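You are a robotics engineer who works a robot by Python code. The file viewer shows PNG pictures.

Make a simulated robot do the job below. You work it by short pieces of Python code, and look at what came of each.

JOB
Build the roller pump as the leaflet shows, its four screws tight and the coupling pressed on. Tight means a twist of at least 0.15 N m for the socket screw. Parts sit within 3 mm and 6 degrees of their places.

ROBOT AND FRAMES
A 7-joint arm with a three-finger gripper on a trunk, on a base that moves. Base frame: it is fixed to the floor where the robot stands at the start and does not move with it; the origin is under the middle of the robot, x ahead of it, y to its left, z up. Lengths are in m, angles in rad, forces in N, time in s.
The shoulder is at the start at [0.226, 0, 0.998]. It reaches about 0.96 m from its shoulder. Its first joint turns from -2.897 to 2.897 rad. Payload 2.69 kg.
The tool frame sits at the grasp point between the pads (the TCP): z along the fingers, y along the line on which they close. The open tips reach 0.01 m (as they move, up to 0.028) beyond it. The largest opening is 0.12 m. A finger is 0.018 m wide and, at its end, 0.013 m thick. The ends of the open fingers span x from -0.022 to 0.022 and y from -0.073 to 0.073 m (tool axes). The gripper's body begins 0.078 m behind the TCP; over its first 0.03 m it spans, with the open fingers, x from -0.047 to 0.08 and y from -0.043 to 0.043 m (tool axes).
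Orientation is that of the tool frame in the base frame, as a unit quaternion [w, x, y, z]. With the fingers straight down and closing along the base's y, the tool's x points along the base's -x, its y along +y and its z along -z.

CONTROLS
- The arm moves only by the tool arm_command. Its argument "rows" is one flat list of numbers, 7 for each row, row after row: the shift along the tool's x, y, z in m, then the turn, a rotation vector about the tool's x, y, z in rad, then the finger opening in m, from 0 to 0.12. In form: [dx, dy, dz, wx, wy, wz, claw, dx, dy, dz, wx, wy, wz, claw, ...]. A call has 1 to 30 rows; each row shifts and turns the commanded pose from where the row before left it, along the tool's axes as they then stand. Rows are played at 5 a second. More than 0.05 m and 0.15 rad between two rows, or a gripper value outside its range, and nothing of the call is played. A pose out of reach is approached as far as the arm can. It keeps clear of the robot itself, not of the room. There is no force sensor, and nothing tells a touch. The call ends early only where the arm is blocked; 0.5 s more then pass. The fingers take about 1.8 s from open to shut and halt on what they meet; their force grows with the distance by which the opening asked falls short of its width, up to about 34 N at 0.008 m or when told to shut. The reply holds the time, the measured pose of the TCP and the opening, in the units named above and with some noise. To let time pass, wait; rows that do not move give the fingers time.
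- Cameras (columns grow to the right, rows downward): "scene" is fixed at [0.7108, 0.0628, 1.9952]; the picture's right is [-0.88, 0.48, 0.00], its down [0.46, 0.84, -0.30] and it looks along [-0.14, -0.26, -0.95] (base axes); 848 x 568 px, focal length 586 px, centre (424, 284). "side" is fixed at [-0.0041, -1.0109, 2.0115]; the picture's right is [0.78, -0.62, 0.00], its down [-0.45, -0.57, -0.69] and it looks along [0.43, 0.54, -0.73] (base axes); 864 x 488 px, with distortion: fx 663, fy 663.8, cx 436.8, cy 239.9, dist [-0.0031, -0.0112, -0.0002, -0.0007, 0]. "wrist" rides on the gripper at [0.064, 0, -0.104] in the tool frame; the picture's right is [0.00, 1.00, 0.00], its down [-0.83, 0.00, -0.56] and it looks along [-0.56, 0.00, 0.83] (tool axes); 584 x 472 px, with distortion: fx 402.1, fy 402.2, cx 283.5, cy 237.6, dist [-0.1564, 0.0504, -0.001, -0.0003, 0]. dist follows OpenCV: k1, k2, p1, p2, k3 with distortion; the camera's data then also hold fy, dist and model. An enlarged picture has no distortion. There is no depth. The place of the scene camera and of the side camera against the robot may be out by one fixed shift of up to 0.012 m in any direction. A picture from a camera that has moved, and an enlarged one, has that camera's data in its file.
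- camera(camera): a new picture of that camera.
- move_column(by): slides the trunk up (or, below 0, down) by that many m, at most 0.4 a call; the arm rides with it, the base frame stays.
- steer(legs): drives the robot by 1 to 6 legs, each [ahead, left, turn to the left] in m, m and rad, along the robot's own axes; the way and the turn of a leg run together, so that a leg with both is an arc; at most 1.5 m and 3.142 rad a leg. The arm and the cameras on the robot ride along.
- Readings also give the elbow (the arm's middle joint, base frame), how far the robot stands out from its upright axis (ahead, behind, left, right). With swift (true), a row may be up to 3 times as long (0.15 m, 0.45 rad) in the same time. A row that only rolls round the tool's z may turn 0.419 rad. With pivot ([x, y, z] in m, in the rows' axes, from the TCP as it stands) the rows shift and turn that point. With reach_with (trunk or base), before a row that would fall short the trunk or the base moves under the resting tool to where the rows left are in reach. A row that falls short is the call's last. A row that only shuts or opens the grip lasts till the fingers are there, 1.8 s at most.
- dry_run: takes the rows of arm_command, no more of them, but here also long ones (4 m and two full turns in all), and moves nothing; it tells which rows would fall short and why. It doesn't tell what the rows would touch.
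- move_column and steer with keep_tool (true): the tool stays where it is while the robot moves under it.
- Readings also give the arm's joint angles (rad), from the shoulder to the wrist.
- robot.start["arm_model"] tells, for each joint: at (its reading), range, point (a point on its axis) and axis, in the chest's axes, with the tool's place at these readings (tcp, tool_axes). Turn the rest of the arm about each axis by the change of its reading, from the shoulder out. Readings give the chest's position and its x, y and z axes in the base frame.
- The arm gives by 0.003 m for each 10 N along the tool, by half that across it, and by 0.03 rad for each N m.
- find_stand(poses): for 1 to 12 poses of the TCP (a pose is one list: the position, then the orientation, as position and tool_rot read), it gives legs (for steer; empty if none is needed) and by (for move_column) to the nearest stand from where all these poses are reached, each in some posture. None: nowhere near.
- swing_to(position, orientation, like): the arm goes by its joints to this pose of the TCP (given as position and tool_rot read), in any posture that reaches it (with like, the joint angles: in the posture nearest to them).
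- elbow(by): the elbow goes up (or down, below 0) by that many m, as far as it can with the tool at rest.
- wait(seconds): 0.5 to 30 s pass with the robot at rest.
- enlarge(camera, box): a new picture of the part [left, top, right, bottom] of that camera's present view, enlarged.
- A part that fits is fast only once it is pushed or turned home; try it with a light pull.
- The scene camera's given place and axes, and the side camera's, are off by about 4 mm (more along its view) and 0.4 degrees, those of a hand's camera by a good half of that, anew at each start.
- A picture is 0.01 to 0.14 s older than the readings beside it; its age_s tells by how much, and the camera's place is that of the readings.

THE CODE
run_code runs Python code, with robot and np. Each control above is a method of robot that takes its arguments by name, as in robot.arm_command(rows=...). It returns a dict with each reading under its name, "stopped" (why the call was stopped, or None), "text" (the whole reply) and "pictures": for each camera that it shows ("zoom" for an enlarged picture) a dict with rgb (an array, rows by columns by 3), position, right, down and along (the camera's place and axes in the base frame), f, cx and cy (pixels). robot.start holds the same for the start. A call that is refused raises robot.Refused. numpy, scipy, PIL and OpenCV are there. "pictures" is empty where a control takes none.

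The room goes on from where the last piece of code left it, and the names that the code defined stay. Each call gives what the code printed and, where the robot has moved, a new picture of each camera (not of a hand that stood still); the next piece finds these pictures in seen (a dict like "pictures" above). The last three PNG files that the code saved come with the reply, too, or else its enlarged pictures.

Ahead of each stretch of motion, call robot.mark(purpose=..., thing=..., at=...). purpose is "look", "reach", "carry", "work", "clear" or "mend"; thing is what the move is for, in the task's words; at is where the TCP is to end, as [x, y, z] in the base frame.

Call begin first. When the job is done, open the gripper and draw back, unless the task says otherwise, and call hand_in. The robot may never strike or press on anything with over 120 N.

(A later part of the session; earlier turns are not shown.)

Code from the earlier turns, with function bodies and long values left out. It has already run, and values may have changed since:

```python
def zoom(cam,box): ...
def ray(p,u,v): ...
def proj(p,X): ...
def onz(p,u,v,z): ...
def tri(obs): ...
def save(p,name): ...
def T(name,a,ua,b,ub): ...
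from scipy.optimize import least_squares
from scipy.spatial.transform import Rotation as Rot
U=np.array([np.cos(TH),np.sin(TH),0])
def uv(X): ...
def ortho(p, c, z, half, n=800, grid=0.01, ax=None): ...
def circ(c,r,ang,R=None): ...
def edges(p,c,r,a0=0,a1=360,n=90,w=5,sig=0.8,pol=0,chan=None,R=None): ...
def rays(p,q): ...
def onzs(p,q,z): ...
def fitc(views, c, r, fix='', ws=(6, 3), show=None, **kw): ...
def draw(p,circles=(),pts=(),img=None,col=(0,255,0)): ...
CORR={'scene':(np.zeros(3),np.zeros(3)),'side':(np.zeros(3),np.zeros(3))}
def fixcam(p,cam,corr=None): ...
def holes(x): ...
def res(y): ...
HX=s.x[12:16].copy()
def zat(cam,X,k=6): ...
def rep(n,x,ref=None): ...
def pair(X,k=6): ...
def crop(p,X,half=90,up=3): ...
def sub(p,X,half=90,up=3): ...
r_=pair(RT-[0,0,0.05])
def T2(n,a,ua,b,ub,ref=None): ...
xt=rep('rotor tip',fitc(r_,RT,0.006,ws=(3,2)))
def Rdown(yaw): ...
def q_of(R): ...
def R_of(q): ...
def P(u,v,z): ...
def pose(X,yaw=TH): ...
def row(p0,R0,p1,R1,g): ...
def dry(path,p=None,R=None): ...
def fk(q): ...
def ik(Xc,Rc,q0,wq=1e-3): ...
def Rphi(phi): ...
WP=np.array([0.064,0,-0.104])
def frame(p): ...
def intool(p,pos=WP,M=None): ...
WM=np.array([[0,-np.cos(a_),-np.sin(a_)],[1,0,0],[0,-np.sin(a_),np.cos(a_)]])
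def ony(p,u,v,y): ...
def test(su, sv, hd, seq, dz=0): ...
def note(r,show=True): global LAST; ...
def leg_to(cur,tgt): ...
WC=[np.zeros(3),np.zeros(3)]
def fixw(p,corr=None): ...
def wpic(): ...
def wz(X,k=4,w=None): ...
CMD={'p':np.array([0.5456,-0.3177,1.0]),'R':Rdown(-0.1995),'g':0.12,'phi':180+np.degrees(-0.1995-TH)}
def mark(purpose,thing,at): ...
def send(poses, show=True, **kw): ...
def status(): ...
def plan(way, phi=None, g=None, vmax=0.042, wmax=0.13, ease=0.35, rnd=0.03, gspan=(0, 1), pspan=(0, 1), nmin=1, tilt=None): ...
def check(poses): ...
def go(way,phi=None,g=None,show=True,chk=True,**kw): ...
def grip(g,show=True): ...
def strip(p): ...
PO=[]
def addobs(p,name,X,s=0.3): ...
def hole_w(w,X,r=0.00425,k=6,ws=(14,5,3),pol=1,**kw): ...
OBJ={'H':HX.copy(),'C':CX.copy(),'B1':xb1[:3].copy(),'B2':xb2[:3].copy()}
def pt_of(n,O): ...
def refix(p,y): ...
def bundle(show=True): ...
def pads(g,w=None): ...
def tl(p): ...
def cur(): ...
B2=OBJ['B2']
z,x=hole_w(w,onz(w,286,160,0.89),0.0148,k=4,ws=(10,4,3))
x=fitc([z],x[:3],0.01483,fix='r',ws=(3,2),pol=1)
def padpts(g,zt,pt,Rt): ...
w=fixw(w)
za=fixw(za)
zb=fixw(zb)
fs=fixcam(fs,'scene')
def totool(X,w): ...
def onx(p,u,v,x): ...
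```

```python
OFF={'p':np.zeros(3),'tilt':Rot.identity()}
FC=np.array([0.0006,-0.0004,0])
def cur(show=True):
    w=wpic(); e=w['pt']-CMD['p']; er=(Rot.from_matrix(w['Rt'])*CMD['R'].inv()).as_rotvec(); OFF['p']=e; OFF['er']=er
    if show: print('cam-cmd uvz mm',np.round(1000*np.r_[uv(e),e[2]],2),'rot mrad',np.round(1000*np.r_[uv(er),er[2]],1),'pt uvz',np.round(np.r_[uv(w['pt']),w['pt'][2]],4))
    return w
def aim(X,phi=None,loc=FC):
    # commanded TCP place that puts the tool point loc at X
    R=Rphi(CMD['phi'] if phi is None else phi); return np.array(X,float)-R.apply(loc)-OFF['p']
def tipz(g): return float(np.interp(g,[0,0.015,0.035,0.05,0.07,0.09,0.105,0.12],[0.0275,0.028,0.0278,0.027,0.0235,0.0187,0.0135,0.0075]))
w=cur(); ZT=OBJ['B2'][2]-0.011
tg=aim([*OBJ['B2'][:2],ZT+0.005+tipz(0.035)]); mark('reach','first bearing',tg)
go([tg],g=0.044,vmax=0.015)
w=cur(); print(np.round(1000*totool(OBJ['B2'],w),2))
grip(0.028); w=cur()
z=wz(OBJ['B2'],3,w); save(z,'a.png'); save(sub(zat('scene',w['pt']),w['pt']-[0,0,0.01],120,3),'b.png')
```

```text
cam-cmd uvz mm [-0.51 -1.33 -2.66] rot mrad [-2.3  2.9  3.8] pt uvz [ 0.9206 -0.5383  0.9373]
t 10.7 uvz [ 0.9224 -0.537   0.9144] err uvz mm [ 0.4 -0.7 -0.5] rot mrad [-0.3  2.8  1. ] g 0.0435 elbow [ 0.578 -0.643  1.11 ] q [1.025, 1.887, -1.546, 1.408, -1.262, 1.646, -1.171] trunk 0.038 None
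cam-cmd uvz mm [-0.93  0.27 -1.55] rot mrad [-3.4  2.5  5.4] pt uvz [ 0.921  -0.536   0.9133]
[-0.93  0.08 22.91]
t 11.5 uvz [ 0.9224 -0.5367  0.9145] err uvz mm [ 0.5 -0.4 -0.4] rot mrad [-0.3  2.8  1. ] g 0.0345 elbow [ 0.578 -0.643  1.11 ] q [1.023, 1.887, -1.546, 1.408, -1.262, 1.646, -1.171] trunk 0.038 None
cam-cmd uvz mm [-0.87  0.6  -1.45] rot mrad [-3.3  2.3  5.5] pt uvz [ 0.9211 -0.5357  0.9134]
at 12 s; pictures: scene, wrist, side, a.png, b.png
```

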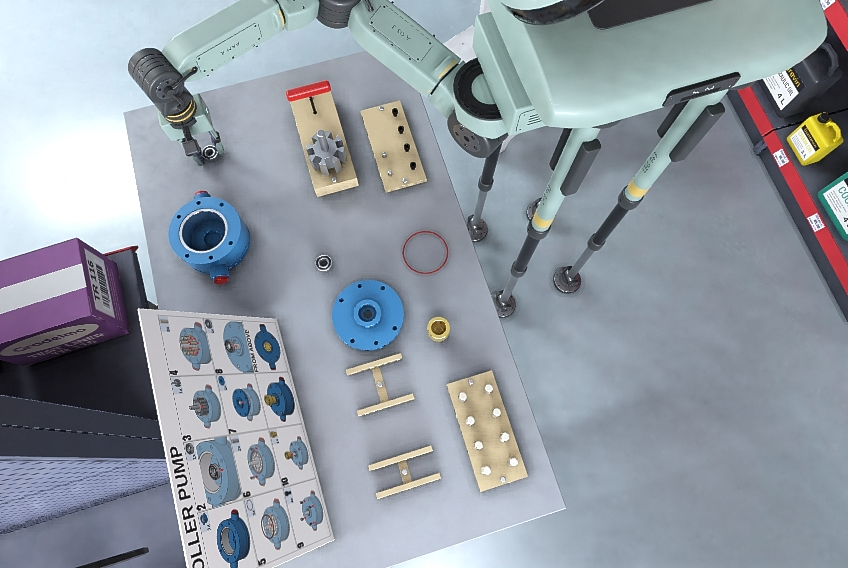

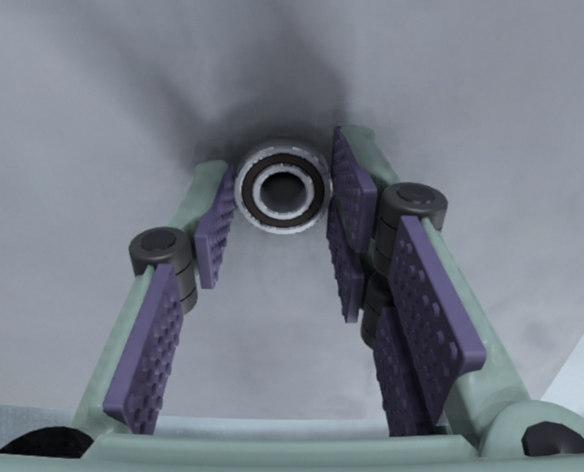

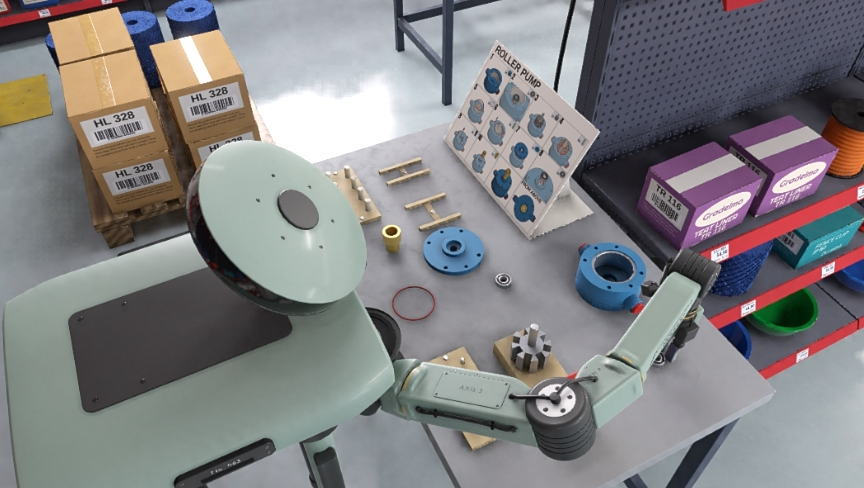

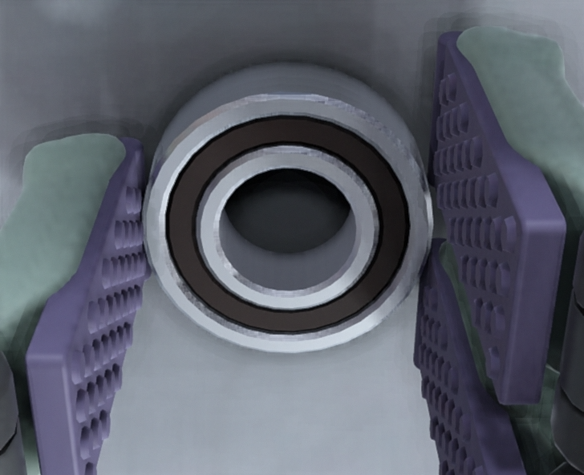

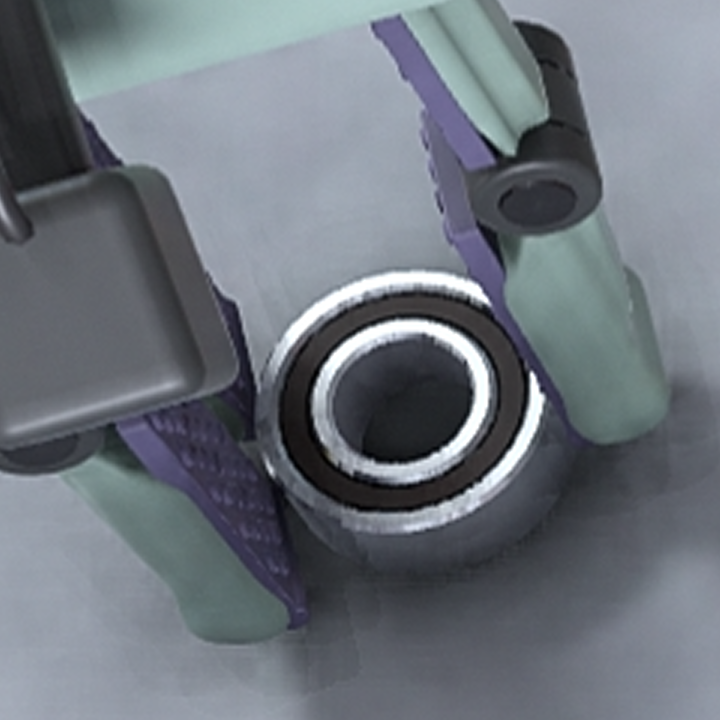

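```python
def inhand_circle(w,loc,r,k=4,fix='r',ws=(8,3,2),**kw):
    X=w['pt']+w['Rt']@np.array(loc); z=wz(X,k,w); x=fitc([z],X,r,fix=fix,ws=ws,**kw); return z,x,totool(x[:3],w)
z,x,loc=inhand_circle(w,[-0.001,0,0.023],0.01479,pol=1); print(loc*1000,x,fitc.err)
z,x,loc=inhand_circle(w,loc,0.01479,fix='z',pol=1); print(loc*1000,x,fitc.err)
BL=loc
Hc=OBJ['H'][:3]
OFF['p']=np.array([-0.0007,0,-0.0015])
tg=aim(Hc+[0,0,0.011+0.012],loc=BL); mark('carry','first bearing',aim(Hc+[0,0,-0.045+0.011-0.004],loc=BL))
go([[*CMD['p'][:2],tg[2]+0.012],[*tg[:2],tg[2]+0.012],tg],rnd=[0.05,0.02])
w=cur()
note(robot.wait(seconds=0.6),False); w=cur()
```

```text
[-0.0798 -0.4635 23.3588] [ 0.7952 -0.7086  0.8901  0.0148] 0.020539668631707267
[-0.0888 -0.4548 23.3588] [ 0.7953 -0.7086  0.8901  0.0148] 0.0223039599671496
t 13.9 uvz [ 0.9525 -0.3348  0.9931] err uvz mm [ 0.   2.2 -0.5] rot mrad [-0.3  2.8  1. ] g 0.0345 elbow [ 0.657 -0.531  1.151] q [0.613, 2.004, -1.524, 1.243, -1.171, 1.749, -0.895] trunk 0.038 None
cam-cmd uvz mm [-1.17  0.29 -2.44] rot mrad [-2.6  2.6  6.8] pt uvz [ 0.9513 -0.3367  0.9912]
cam-cmd uvz mm [-1.19 -0.01 -1.95] rot mrad [-2.4  2.2  6.5] pt uvz [ 0.9513 -0.337   0.9917]
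at 15 s; pictures: scene, wrist, side, 169_zoom.png, 170_zoom.png
```

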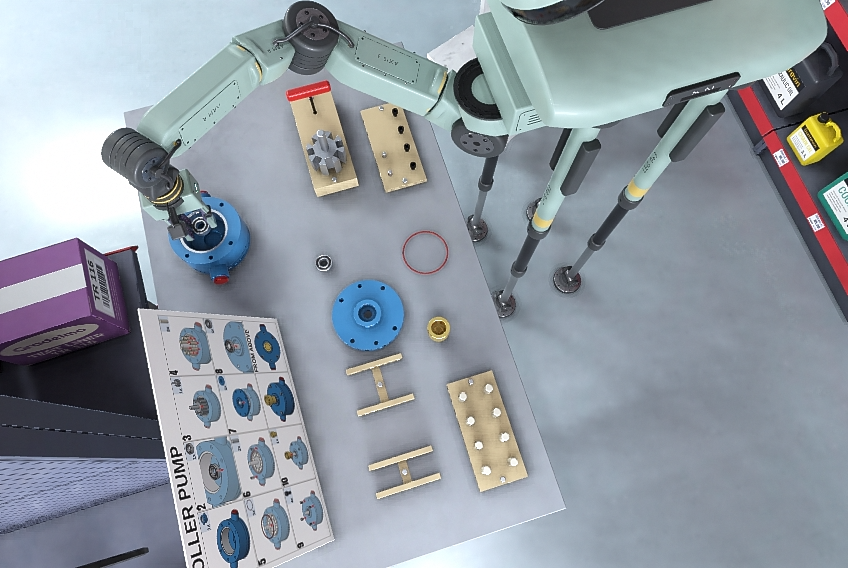

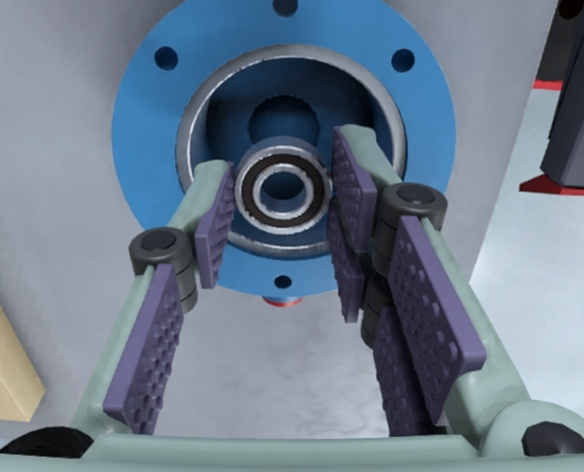

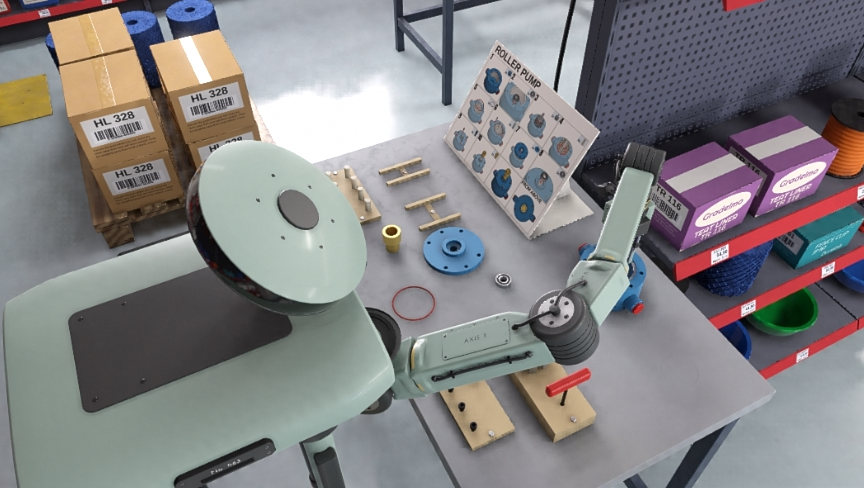

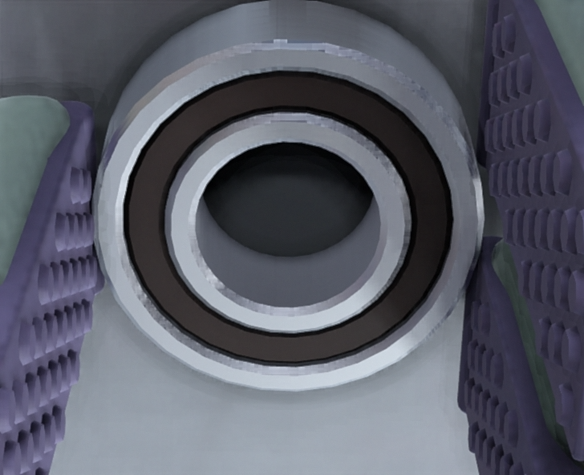

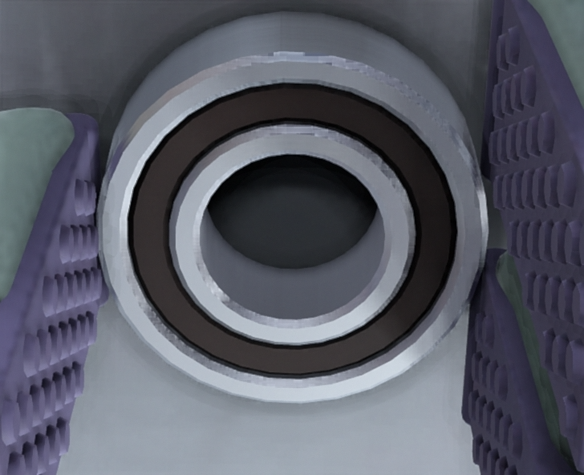

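```python
def see_holes(w,obj='H',idx=range(6),add=True,r=0.00425,dz=0,show=True,s=1.0):
    out={}
    for i in idx:
        X=holes(OBJ[obj])[i]+[0,0,dz]; u,v=proj(w,X)[0]
        if not(8<u<576 and 8<v<430): continue
        try: z,x=hole_w(w,X,r,ws=(22,8,4))
        except Exception as e: print(i,e); continue
        good=fitc.err<0.06 and abs(x[3]-r)<0.00035 and len(fitc.E[0])>35
        if show: print(obj,i,np.round(1000*uv(x[:3]-X),2),'r',round(x[3]*1000,2),'err',round(fitc.err,3),good)
        if good:
            out[i]=(z,x)
            if add: addobs(z,'%s%d'%(obj,i),x[:3],s)
    return out
o=see_holes(w); bundle(); w=fixw(w)
z,x,loc=inhand_circle(w,BL,0.01479,pol=1); print('bearing in hand',loc*1000,fitc.err); BL=loc
Hc=OBJ['H'][:3]
zz=wz(Hc-[0,0,0.03],3,w); xs=fitc([(zz,dict(a0=-10,a1=165))],Hc-[0,0,0.0455],0.0178,fix='z',ws=(8,4),sig=1.2); rep('seat',xs,Hc)
print('bearing - axis',np.round(1000*uv(x[:3]-Hc),2))
save(draw(zz,[xs]),'a.png')
```

```text
H 0 [-0.24  0.17] r 4.3 err 0.025 True
H 1 [-1.3   0.35] r 3.72 err 0.09 False
H 2 [-0.16 -0.13] r 4.28 err 0.016 True
H 4 [-0.44 -0.1 ] r 4.3 err 0.029 True
H 5 [0.33 0.29] r 4.3 err 0.074 False
cams [-6.8  5.1  5.9  1.8 -0.2 -2.4 -4.8  0.7  3.2 -1.  -0.4  1.   1.7 -0.9  0.1 -1.5  2.7 -4.8]
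sd wrist [0.22 0.25 1.95 1.22 0.76 0.82] sd H [0.13 0.17 1.95 0.74]
{'H': array([ 0.8647, -0.5196,  0.9452, -0.1975]), 'C': array([ 0.6632, -0.2308,  0.8916, -0.2066]), 'B1': array([ 0.692 , -0.3688,  0.89  ]), 'B2': array([ 0.7955, -0.7094,  0.8899])}
rms 0.45127332813575693 []
bearing in hand [ 0.5292 -0.5744 23.5298] 0.022318233927696995
seat [ 864.76 -519.33  899.74   17.58] err 0.041 ('rel uvz', array([ -0.01,   0.24, -45.5 ]))
bearing - axis [-0.31  0.19]
at 15 s; pictures: a.png
```

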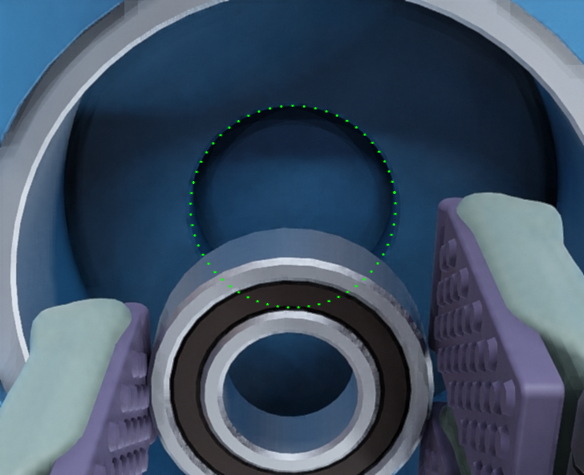

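```python
def settle(n=3): return send([(CMD['p'],CMD['R'],CMD['g'])]*n,False)
def gos(way,hold=3,**kw):
    show=kw.pop('show',False); chk=kw.pop('chk',True)
    poses,ph=plan(way,**kw)
    if chk:
        t=check(poses)
        if 'every row' not in t: raise RuntimeError(t)
    send(poses+[poses[-1]]*hold,show); CMD['phi']=ph
    return cur()
def held(w,loc): return w['pt']+w['Rt']@np.array(loc)
def to(w,loc,X): return CMD['p']+np.array(X)-held(w,loc)
ZF=Hc[2]-0.045
w=gos([to(w,BL,[*Hc[:2],ZF+0.011+0.003])],vmax=0.015,show=True)
z,x,loc=inhand_circle(w,BL,0.01479,pol=1); print('bearing in hand',loc*1000,fitc.err,'bearing - axis',np.round(1000*uv(x[:3]-Hc),2),'above floor',x[2]-0.011-ZF)
o=see_holes(w,add=False)
save(wz(x[:3],2.5,w),'a.png')
```

```text
t 16.4 uvz [ 0.9526 -0.3368  0.9382] err uvz mm [-0.2  0.4 -1.5] rot mrad [-0.3  2.8  1. ] g 0.0345 elbow [ 0.66  -0.548  1.129] q [0.642, 1.937, -1.56, 1.333, -1.215, 1.667, -0.86] trunk 0.038 None
cam-cmd uvz mm [-0.62  0.35 -0.84] rot mrad [-2.8  3.3  6.8] pt uvz [ 0.9521 -0.3369  0.9389]
bearing in hand [ 0.563  -0.5761 23.4719] 0.025442294864717364 bearing - axis [0.54 0.38] above floor 0.004162490951786557
H 0 [ 0.29 -0.58] r 4.47 err 0.051 True
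H 1 [0.33 1.14] r 5.18 err 0.076 False
H 2 [-0.5   1.15] r 4.36 err 0.021 True
H 3 [0.18 1.46] r 4.46 err 0.024 True
H 4 [0.82 1.2 ] r 4.39 err 0.031 True
H 5 [-0.19 -0.32] r 3.33 err 0.051 False
at 16 s; pictures: scene, wrist, side, a.png
```

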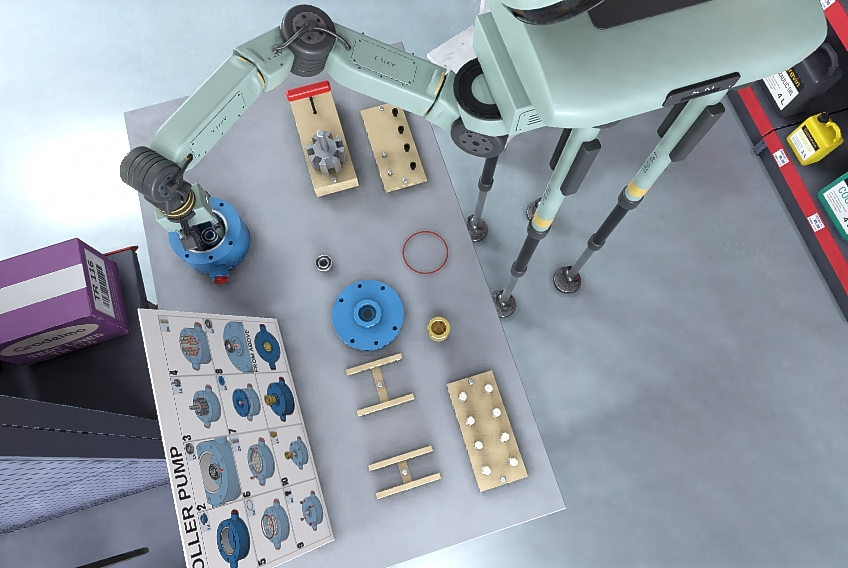

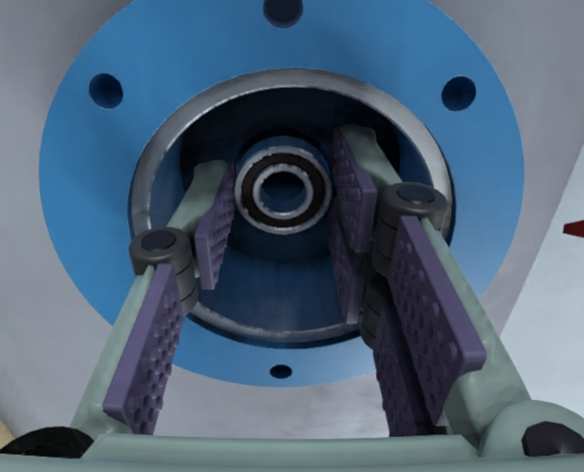

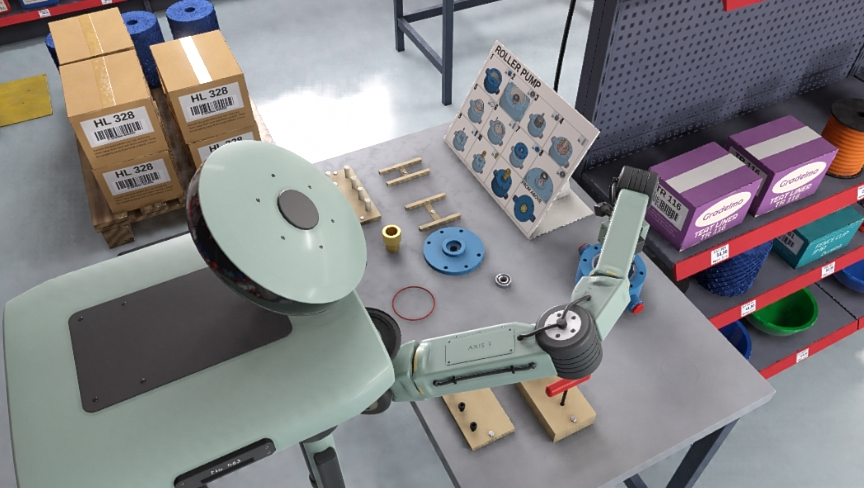

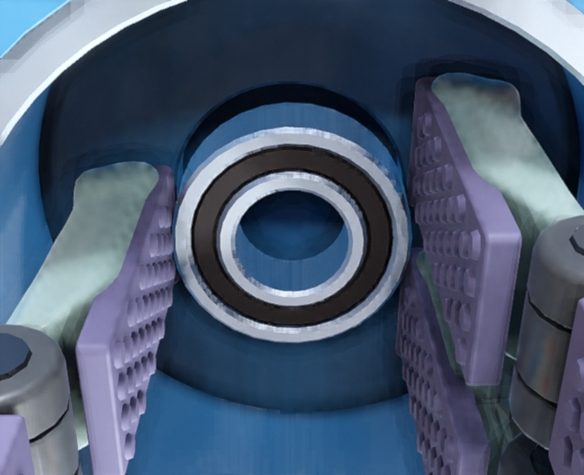

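```python
DEL=[np.zeros(3),np.zeros(3)]
def fixw(p,corr=None,dl=None):
    dp,dr=corr or WC; q=dict(p); raw=p.get('raw') or {k:np.array(p[k],float) for k in('position','right','down','along')}
    dt,dw=dl or ((np.zeros(3),np.zeros(3)) if corr else DEL)
    q['raw']=raw; q['cam']='wrist'; Rt=frame(raw)@WM.T; pt=raw['position']-Rt@WP
    Rt=Rot.from_rotvec(dw).as_matrix()@Rt; pt=pt+dt
    q['Rt']=Rt; q['pt']=pt; q['position']=pt+Rt@(WP+dp); q['right'],q['down'],q['along']=(Rt@Rot.from_rotvec(dr).as_matrix()@WM).T
    return q
_cur=cur
def cur(show=True):
    DEL[:]=[np.zeros(3),np.zeros(3)]; return _cur(show)
def reg(w,pairs,srot=0.002,show=True):
    # pairs: (zoom picture, pixel, known point)
    def res(y):
        r=[]
        for z,px,X in pairs:
            q=fixw(z,WC,(y[:3],y[3:])); d=np.linalg.norm(X-q['position']); r+=list((proj(q,X)[0]-px)*d/z['f']/0.00004)
        return np.r_[r,y[:3]/0.002,y[3:]/srot]
    s=least_squares(res,np.zeros(6),x_scale=1e-3,loss='soft_l1',f_scale=1.5); DEL[:]=[s.x[:3],s.x[3:]]
    w=fixw(w); OFF['p']=w['pt']-CMD['p']
    er=(Rot.from_matrix(w['Rt'])*Rphi(CMD['phi']).inv()).as_rotvec()
    if show: print('reg n',len(pairs),'dt uvz',np.round(1000*np.r_[uv(s.x[:3]),s.x[2]],2),'dw',np.round(1000*np.r_[uv(s.x[3:]),s.x[5]],1),'res mm',np.round(np.abs(s.fun[:-6]).max()*0.04,3),'off',np.round(1000*np.r_[uv(OFF['p']),OFF['p'][2]],2),'tilt',np.round(1000*np.r_[uv(er),er[2]],1))
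    return w
def see_holes(w,obj='H',idx=range(6),r=0.00428,dz=0,show=False):
    out=[]
    for i in idx:
        X=holes(OBJ[obj])[i]+[0,0,dz]; u,v=proj(w,X)[0]
        if not(3<u<581 and 3<v<430): continue
        ri=r if np.ndim(r)==0 else r[i]
        try:
            z=wz(X,5,w); pxmm=z['f']/np.linalg.norm(X-z['position'])/1000
            x=fitc([z],X,ri,fix='z',ws=(2.0*pxmm,0.7*pxmm,0.25*pxmm),pol=1,n=72,sig=1.2)
        except Exception as e: continue
        good=fitc.err<0.05 and abs(x[3]-ri)<0.00028 and len(fitc.E[0])>40
        if show: print(obj,i,np.round(1000*uv(x[:3]-X),2),'r',round(x[3]*1000,2),'err',round(fitc.err,3),len(fitc.E[0]),good)
        if good: out.append((z,proj(z,x[:3])[0],X))
    return out
w=cur(); o=see_holes(w,show=True); w=reg(w,o); o=see_holes(w,show=True); w=reg(w,o); w=reg(w,o,srot=0.02); w=reg(w,o)
z,x,loc=inhand_circle(w,BL,0.01479,pol=1); print('bearing in hand',loc*1000,fitc.err,'bearing - axis',np.round(1000*uv(x[:3]-Hc),2),'above floor',x[2]-0.011-ZF)
zz=wz(Hc-[0,0,0.04],3,w); xs=fitc([(zz,dict(a0=10,a1=145))],Hc-[0,0,0.0455],0.0177,fix='r',ws=(8,4),sig=1.2); rep('seat',xs,Hc)
xs=fitc([(zz,dict(a0=10,a1=145))],Hc-[0,0,0.0455],0.0177,fix='xy',ws=(8,4),sig=1.2); rep('seat',xs,Hc)
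save(draw(zz,[xs,[*x[:2],x[2]-0.011,0.0175]]),'a.png')
```

```text
cam-cmd uvz mm [-0.62  0.35 -0.84] rot mrad [-2.8  3.3  6.8] pt uvz [ 0.9521 -0.3369  0.9389]
H 0 [ 0.3  -0.54] r 4.44 err 0.043 72 True
H 1 [-0.5  -0.56] r 5.5 err 0.122 43 False
H 2 [-0.48  1.15] r 4.35 err 0.015 72 True
H 3 [0.17 1.46] r 4.46 err 0.028 43 True
H 4 [0.83 1.22] r 4.39 err 0.033 72 True
H 5 [-0.61  0.23] r 3.39 err 0.058 22 False
reg n 4 dt uvz [-0.22 -1.52 -1.53] dw [ 0.9 -0.1 -0.9] res mm 0.019 off [-0.84 -1.17 -2.37] tilt [-1.9  3.2  5.9]
H 0 [0.01 0.01] r 4.35 err 0.041 72 True
H 1 [0.01 0.4 ] r 4.94 err 0.105 36 False
H 2 [-0.01  0.01] r 4.28 err 0.017 72 True
H 3 [-0.3  -0.27] r 4.05 err 0.048 43 True
H 4 [-0.01 -0.02] r 4.32 err 0.03 72 True
H 5 [-0.65 -0.24] r 4.11 err 0.088 28 False
reg n 4 dt uvz [-0.19 -1.48 -1.52] dw [ 0.5  7.2 -2.7] res mm 0.304 off [-0.8  -1.14 -2.36] tilt [-2.3 10.6  4.1]
reg n 4 dt uvz [-0.19 -1.49 -1.53] dw [ 0.6 12.7 -3.5] res mm 0.318 off [-0.81 -1.15 -2.37] tilt [-2.2 16.1  3.3]
reg n 4 dt uvz [-0.19 -1.48 -1.52] dw [ 0.5  7.2 -2.7] res mm 0.304 off [-0.8  -1.14 -2.36] tilt [-2.3 10.6  4.1]
bearing in hand [ 0.5467 -0.5901 23.5026] 0.02732243604525609 bearing - axis [ 0.18 -1.11] above floor 0.0026200481456283287
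seat [ 864.53 -519.13  900.5    17.7 ] err 0.004 ('rel uvz', array([ -0.27,   0.39, -44.75]))
seat [ 864.72 -519.56  898.84   17.55] err 0.099 ('rel uvz', array([  0.  ,   0.  , -46.41]))
at 16 s; pictures: a.png
```

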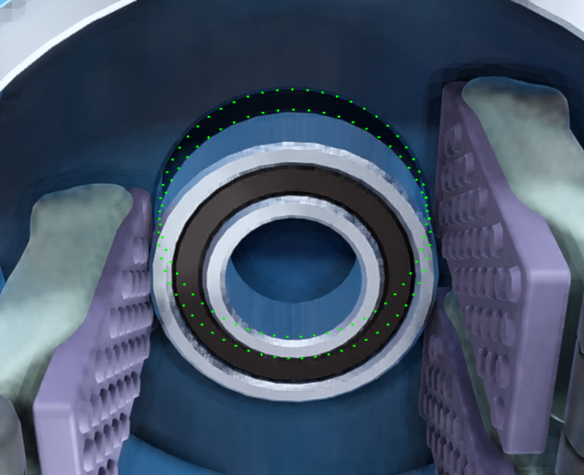

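```python
def see_holes(w,obj='H',idx=range(6),r=0.00428,dz=0,show=False):
    out=[]
    for i in idx:
        X=holes(OBJ[obj])[i]+[0,0,dz]; ri=r if np.ndim(r)==0 else r[i]
        q=proj(w,circ(X,ri+0.0005,np.linspace(0,6.28,12)))
        if not(q[:,0].min()>1 and q[:,0].max()<583 and q[:,1].min()>1 and q[:,1].max()<430): continue
        try:
            z=wz(X,5,w); pxmm=z['f']/np.linalg.norm(X-z['position'])/1000
            x=fitc([z],X,ri,fix='zr',ws=(2.5*pxmm,1.2*pxmm),pol=1,n=72,sig=1.2)
            x=fitc([z],x[:3],ri,fix='z',ws=(0.6*pxmm,0.25*pxmm),pol=1,n=72,sig=1.2)
        except Exception as e: continue
        good=fitc.err<0.05 and abs(x[3]-ri)<0.00025 and len(fitc.E[0])>55
        if show: print(obj,i,np.round(1000*uv(x[:3]-X),2),'r',round(x[3]*1000,2),'err',round(fitc.err,3),len(fitc.E[0]),good)
        if good: out.append((z,proj(z,x[:3])[0],X))
    return out
def look(obj='H',**kw):
    w=cur(False); o=see_holes(w,obj,**kw)
    if len(o)<2: print('few holes',len(o)); return w
    return reg(w,o)
w=look(); print(np.round(1000*uv(held(w,BL)-Hc),2),held(w,BL)[2]-0.011-ZF)
gos([to(w,BL,[*Hc[:2],ZF+0.011+0.001])],nmin=2); w=look(); print(np.round(1000*uv(held(w,BL)-Hc),2),held(w,BL)[2]-0.011-ZF); status()
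```

```text
reg n 3 dt uvz [-0.22 -1.52 -1.53] dw [ 0.9  0.  -0.9] res mm 0.018 off [-0.84 -1.17 -2.37] tilt [-1.9  3.3  5.8]
[ 0.32 -1.15] 0.0025734954105611774
cam-cmd uvz mm [-1.08 -0.33 -0.1 ] rot mrad [-2.3  1.9  6.4] pt uvz [ 0.9514 -0.3364  0.938 ]
reg n 3 dt uvz [-0.1  -0.73 -1.79] dw [ 0.4  0.3 -0.4] res mm 0.025 off [-1.18 -1.06 -1.88] tilt [-1.9  2.2  6. ]
[-0.31  0.11] 0.0014894387669739384
t 17.5 uvz [ 0.9514 -0.3351  0.9381] err uvz mm [-1.   0.9 -0. ] rot mrad [-0.3  2.8  1. ] g 0.0345 elbow [ 0.661 -0.546  1.128] q [0.642, 1.936, -1.56, 1.339, -1.216, 1.663, -0.857] trunk 0.038 None
at 18 s; pictures: scene, wrist, side, 223_zoom.png, 224_zoom.png, 225_zoom.png
```

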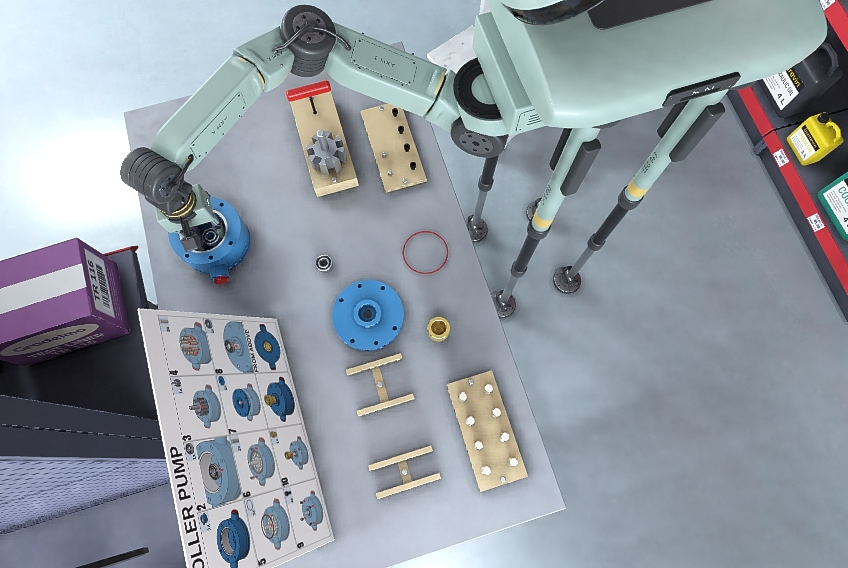

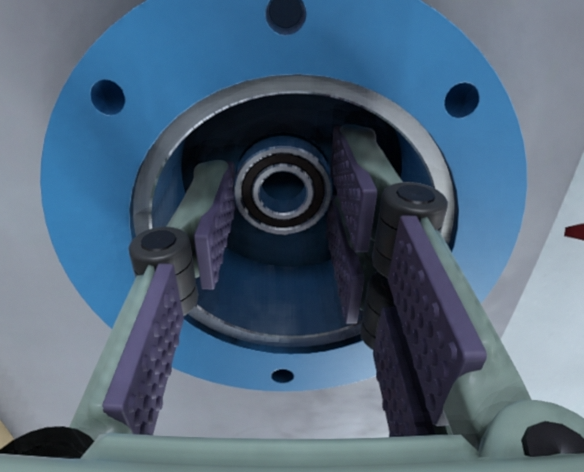

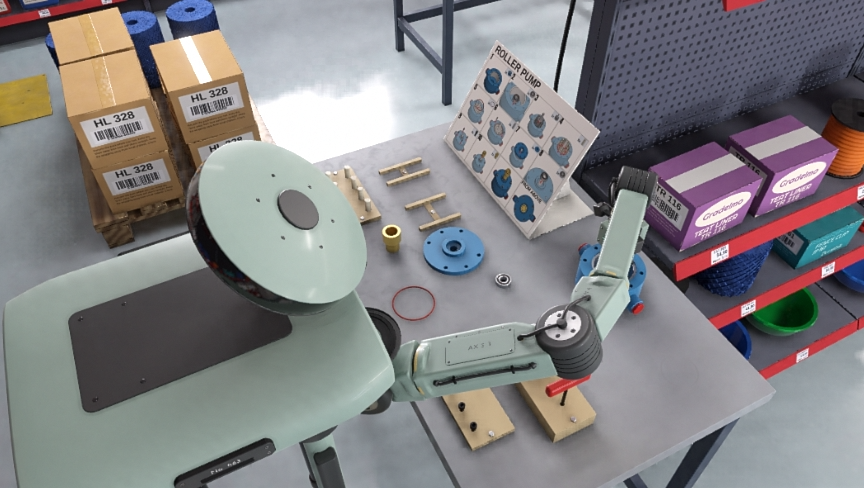

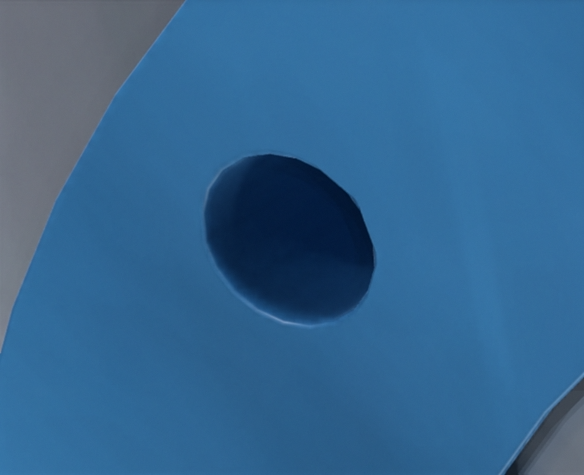

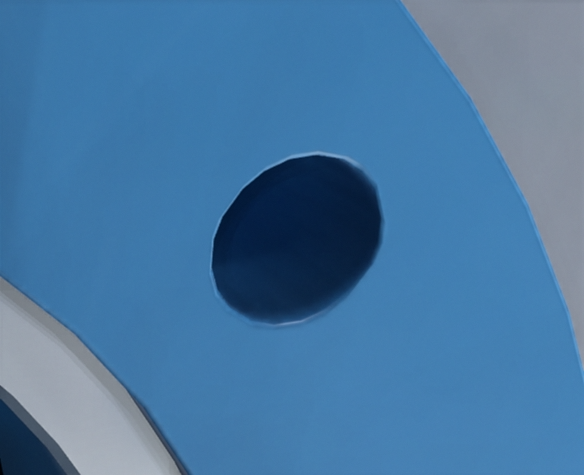

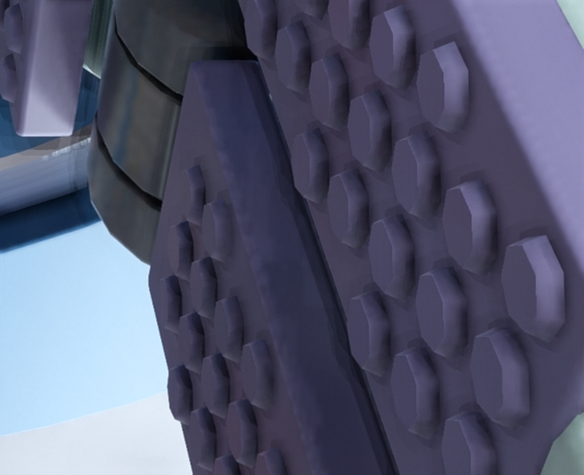

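```python
def hrep(w,loc,X,n=''):
    d=held(w,loc)-np.array(X); print(n,'held - target uvz mm',np.round(1000*np.r_[uv(d),d[2]],2))
tg=to(w,BL,[*Hc[:2],ZF+0.011-0.0055])-0.0001*U
gos([tg],vmax=0.003,hold=2); w=look()
z,x,loc=inhand_circle(w,BL,0.01479,pol=1); print('bearing in hand',loc*1000,fitc.err); hrep(w,loc,[*Hc[:2],ZF])
save(wz(x[:3],2.5,w),'a.png')
```

```text
cam-cmd uvz mm [-0.11  0.93 -0.84] rot mrad [-3.4  1.3  5.6] pt uvz [ 0.9525 -0.3352  0.9303]
reg n 3 dt uvz [-1.08 -1.93 -0.87] dw [1.3 0.5 0.4] res mm 0.025 off [-1.19 -1.   -1.71] tilt [-2.1  1.8  6. ]
bearing in hand [ 0.9136 -0.5483 23.0173] 0.05771549041238503
 held - target uvz mm [-0.07  0.45  6.18]
at 19 s; pictures: scene, wrist, side, a.png
```

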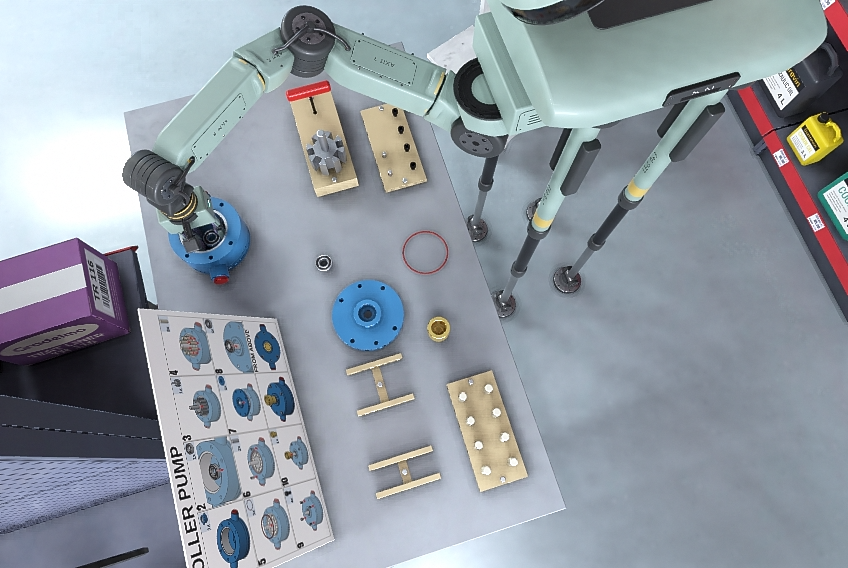

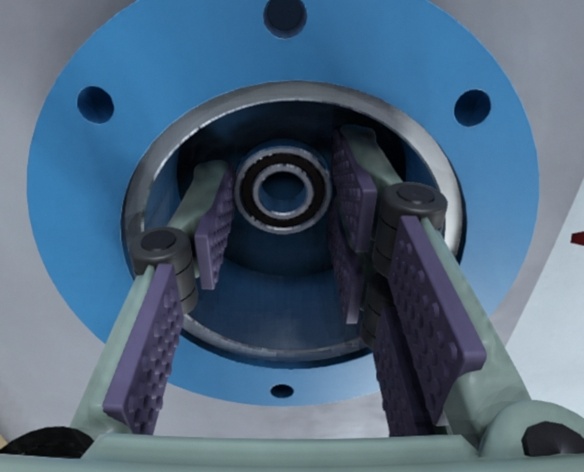

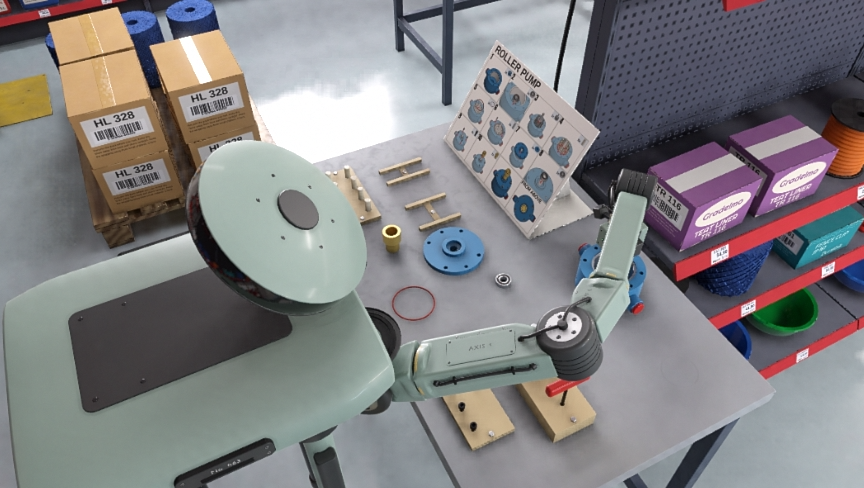

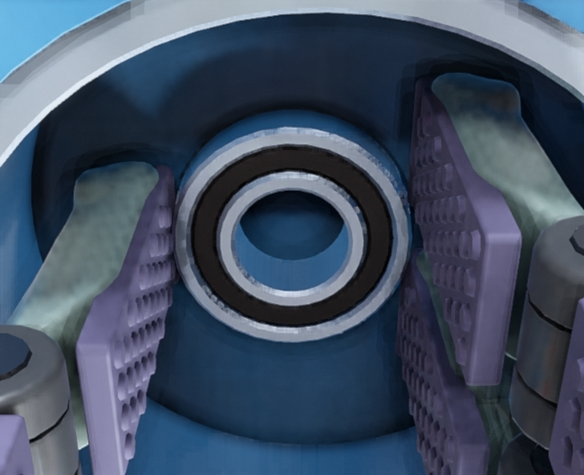

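```python
grip(0.040); settle(1); w=look()
def circ_at(w,X,r,k=4,fix='r',ws=(10,4,2),**kw):
    z=wz(X,k,w); x=fitc([z],X,r,fix=fix,ws=ws,**kw); return z,x
def scan(w,c,r,zs,k=3,**kw):
    # best height of a circle on a known axis
    z=wz([*c[:2],np.mean(zs)],k,w); best=[]
    for zz in zs:
        try: x=fitc([z],[*c[:2],zz],r,fix='r',ws=(5,3,2),**kw); best.append((fitc.err*90/len(fitc.E[0])+np.linalg.norm(x[:2]-c[:2])*20,x))
        except Exception: pass
    best.sort(key=lambda a:a[0]); return z,best[0][1]
z,x=scan(w,Hc,0.01479,ZF+np.arange(-0.003,0.008,0.001),pol=1); rep('bearing',x,np.array([*Hc[:2],ZF])); save(draw(z,[x]),'a.png')
```

```text
t 19.4 uvz [ 0.9523 -0.3354  0.9309] err uvz mm [-0.4  0.8 -0.3] rot mrad [-0.3  2.8  1. ] g 0.0395 elbow [ 0.662 -0.544  1.123] q [0.644, 1.927, -1.566, 1.347, -1.222, 1.655, -0.853] trunk 0.038 None
reg n 3 dt uvz [-1.09 -1.91 -0.8 ] dw [1.4 0.5 0.5] res mm 0.023 off [-1.19 -0.98 -1.74] tilt [-2.   1.8  6.2]
bearing [ 864.47 -519.94  898.99   14.79] err 0.13 ('rel uvz', array([-0.16, -0.42, -1.25]))
at 20 s; pictures: scene, wrist, side, a.png
```

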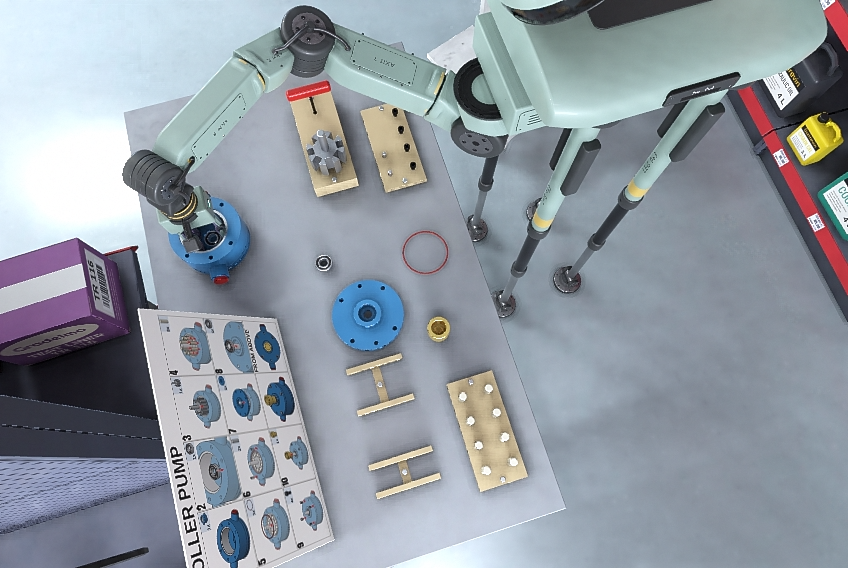

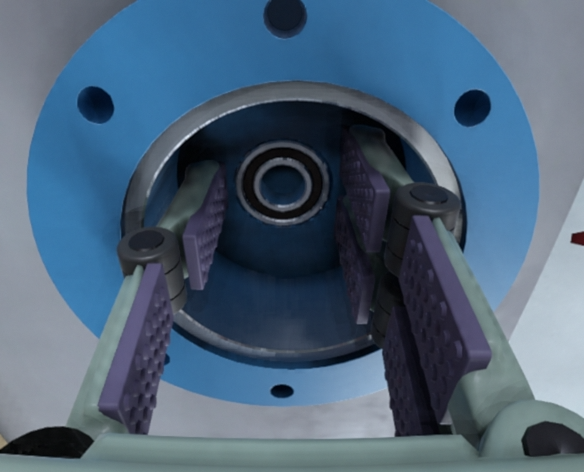

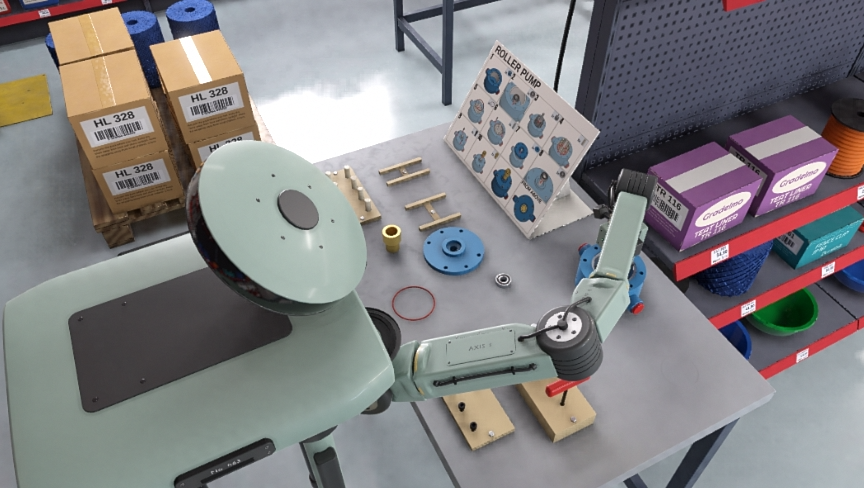

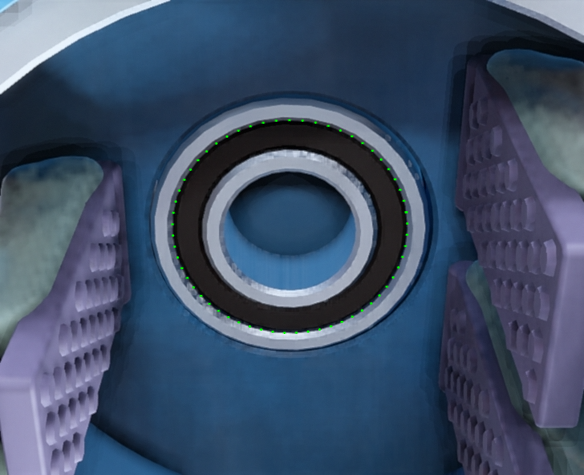

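```python
def addview(w,obj='H',**kw):
    for i in range(6):
        for z,px,X in see_holes(w,obj,idx=[i],**kw): PO.append((strip(z),'%s%d'%(obj,i),px,1.0))
addview(w)
def bundle(show=True):
    keys=list(OBJ); vk=sorted({tuple(p['raw']['position']) for p,_,_,_ in PO if p['cam']=='wrist'})
    x0=np.concatenate([*CORR['scene'],*CORR['side'],*WC]+[OBJ[k] for k in keys]+[np.zeros(6*len(vk))]); n0=len(x0)-6*len(vk)
    def un(y):
        O={}; i=18
        for k in keys: O[k]=y[i:i+len(OBJ[k])]; i+=len(OBJ[k])
        return O
    def res(y):
        O=un(y); r=[]; dv=y[n0:].reshape(-1,6)
        for p,n,px,s in PO:
            if p['cam']=='wrist': d=dv[vk.index(tuple(p['raw']['position']))]; q=fixw(p,(y[12:15],y[15:18]),(d[:3],d[3:]))
            else: q=refix(p,y)
            r+=list((proj(q,pt_of(n,O))[0]-px)/s)
        r+=list((y[0:3]-y[6:9])/0.005)+list((y[0:3]+y[6:9])/0.016)+list(y[3:6]/0.005)+list(y[9:12]/0.005)+list(y[12:15]/0.0015)+list(y[15:18]/0.003)
        r.append((O['B1'][2]-O['B2'][2])/0.0002)
        return np.r_[r,(dv[:,:3]/0.0007).ravel(),(dv[:,3:]/0.001).ravel()]
    s=least_squares(res,x0,x_scale=1e-3,loss='soft_l1',f_scale=2); y=s.x
    CORR['scene']=(y[0:3],y[3:6]); CORR['side']=(y[6:9],y[9:12]); WC[:]=[y[12:15],y[15:18]]; OBJ.update({k:v.copy() for k,v in un(y).items()})
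    if show:
        print('cams',np.round(y[:18]*1000,1)); print({k:np.round(v,4) for k,v in OBJ.items()}); print(np.round(1000*y[n0:].reshape(-1,6),1))
        rr=s.fun[:2*len(PO)].reshape(-1,2); print('rms',np.sqrt((rr**2).mean()),[(PO[i][1],np.round(rr[i],1)) for i in range(len(PO)) if np.abs(rr[i]).max()>2.0])
bundle(); Hc=OBJ['H'][:3]; ZF=Hc[2]-0.045; ZT=OBJ['B2'][2]-0.011
w=look()
def rf(pp): return [fixcam(pp[0],'scene'),fixcam(pp[1],'side')]
r_=rf(r_); SH=Hc-HX[:3]; print(SH)
xt=rep('rotor tip',fitc(r_,xt[:3]+SH+[0.001,0,0],0.0062,ws=(4,3,2)))
ZR=xt[2]-0.0553
mark('clear','first bearing',[*CMD['p'][:2],1.0])
OFF['p']=np.array([-0.0007,-0.0003,-0.0012])
tg=aim([*xt[:2],ZR+0.015+0.028+0.030])
poses,ph=plan([[*CMD['p'][:2],1.065],[*tg[:2],1.065],tg],g=0.036,rnd=[0.06,0.02]); print(check(poses))
k=next(i for i,p in enumerate(poses) if p[0][2]>1.0)
mark('reach','rotor',aim([*xt[:2],ZR+0.015+0.028]))
send(poses+[poses[-1]]*2); w=cur()
z,x=circ_at(w,xt[:3],0.0062,k=6,fix='z',ws=(25,8,3)); rep('tip',x,xt); print(totool(x[:3],w)*1000); save(draw(z,[x]),'a.png')
```

```text
cams [-5.7  4.2  6.4  2.2 -1.2 -4.9 -6.3  2.7  3.5 -1.7 -1.1 -1.7  0.2 -0.3  0.2 -1.2  3.2 -2.1]
{'H': array([ 0.8654, -0.5206,  0.9455, -0.2001]), 'C': array([ 0.6646, -0.2313,  0.8916, -0.2091]), 'B1': array([ 0.693 , -0.3693,  0.89  ]), 'B2': array([ 0.7957, -0.7102,  0.89  ])}
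[[ 0.1 -0.1 -0.3  0.1  0.1 -0.2]
 [-0.1  0.1  0.4 -0.  -0.1  0.3]
 [ 0.1  0.5 -0.2  0.  -0.   0. ]
 [ 0.7  0.5  0.5 -0.3 -0.  -0.3]
 [-0.8 -1.2 -0.4  0.5  0.   0.5]]
rms 0.24044907727414774 []
reg n 3 dt uvz [-0.51 -1.32 -0.38] dw [0.9 0.4 0.5] res mm 0.018 off [-0.61 -0.39 -1.32] tilt [-2.5  1.7  6.2]
[-0.0067  0.0025  0.005 ]
rotor tip [ 583.9  -559.91 1013.89    6.4 ] err 0.167 
every row is in reach
t 23.0 uvz [ 0.6857 -0.4315  1.0333] err uvz mm [0.9 1.  0.5] rot mrad [ 4.6 -3.8  3.8] g 0.0366 elbow [ 0.459 -0.689  1.148] q [1.391, 1.944, -0.962, 2.107, -0.916, 1.841, -0.644] trunk 0.038 None
cam-cmd uvz mm [ 0.01  0.69 -1.14] rot mrad [ 0.8 -4.3  6.7] pt uvz [ 0.6848 -0.4317  1.0316]
tip [ 583.66 -559.43 1013.89    6.65] err 0.07 ('rel uvz', array([-0.33,  0.42,  0.  ]))
[-0.1084 -1.4445 17.7577]
at 23 s; pictures: scene, wrist, side, a.png
```

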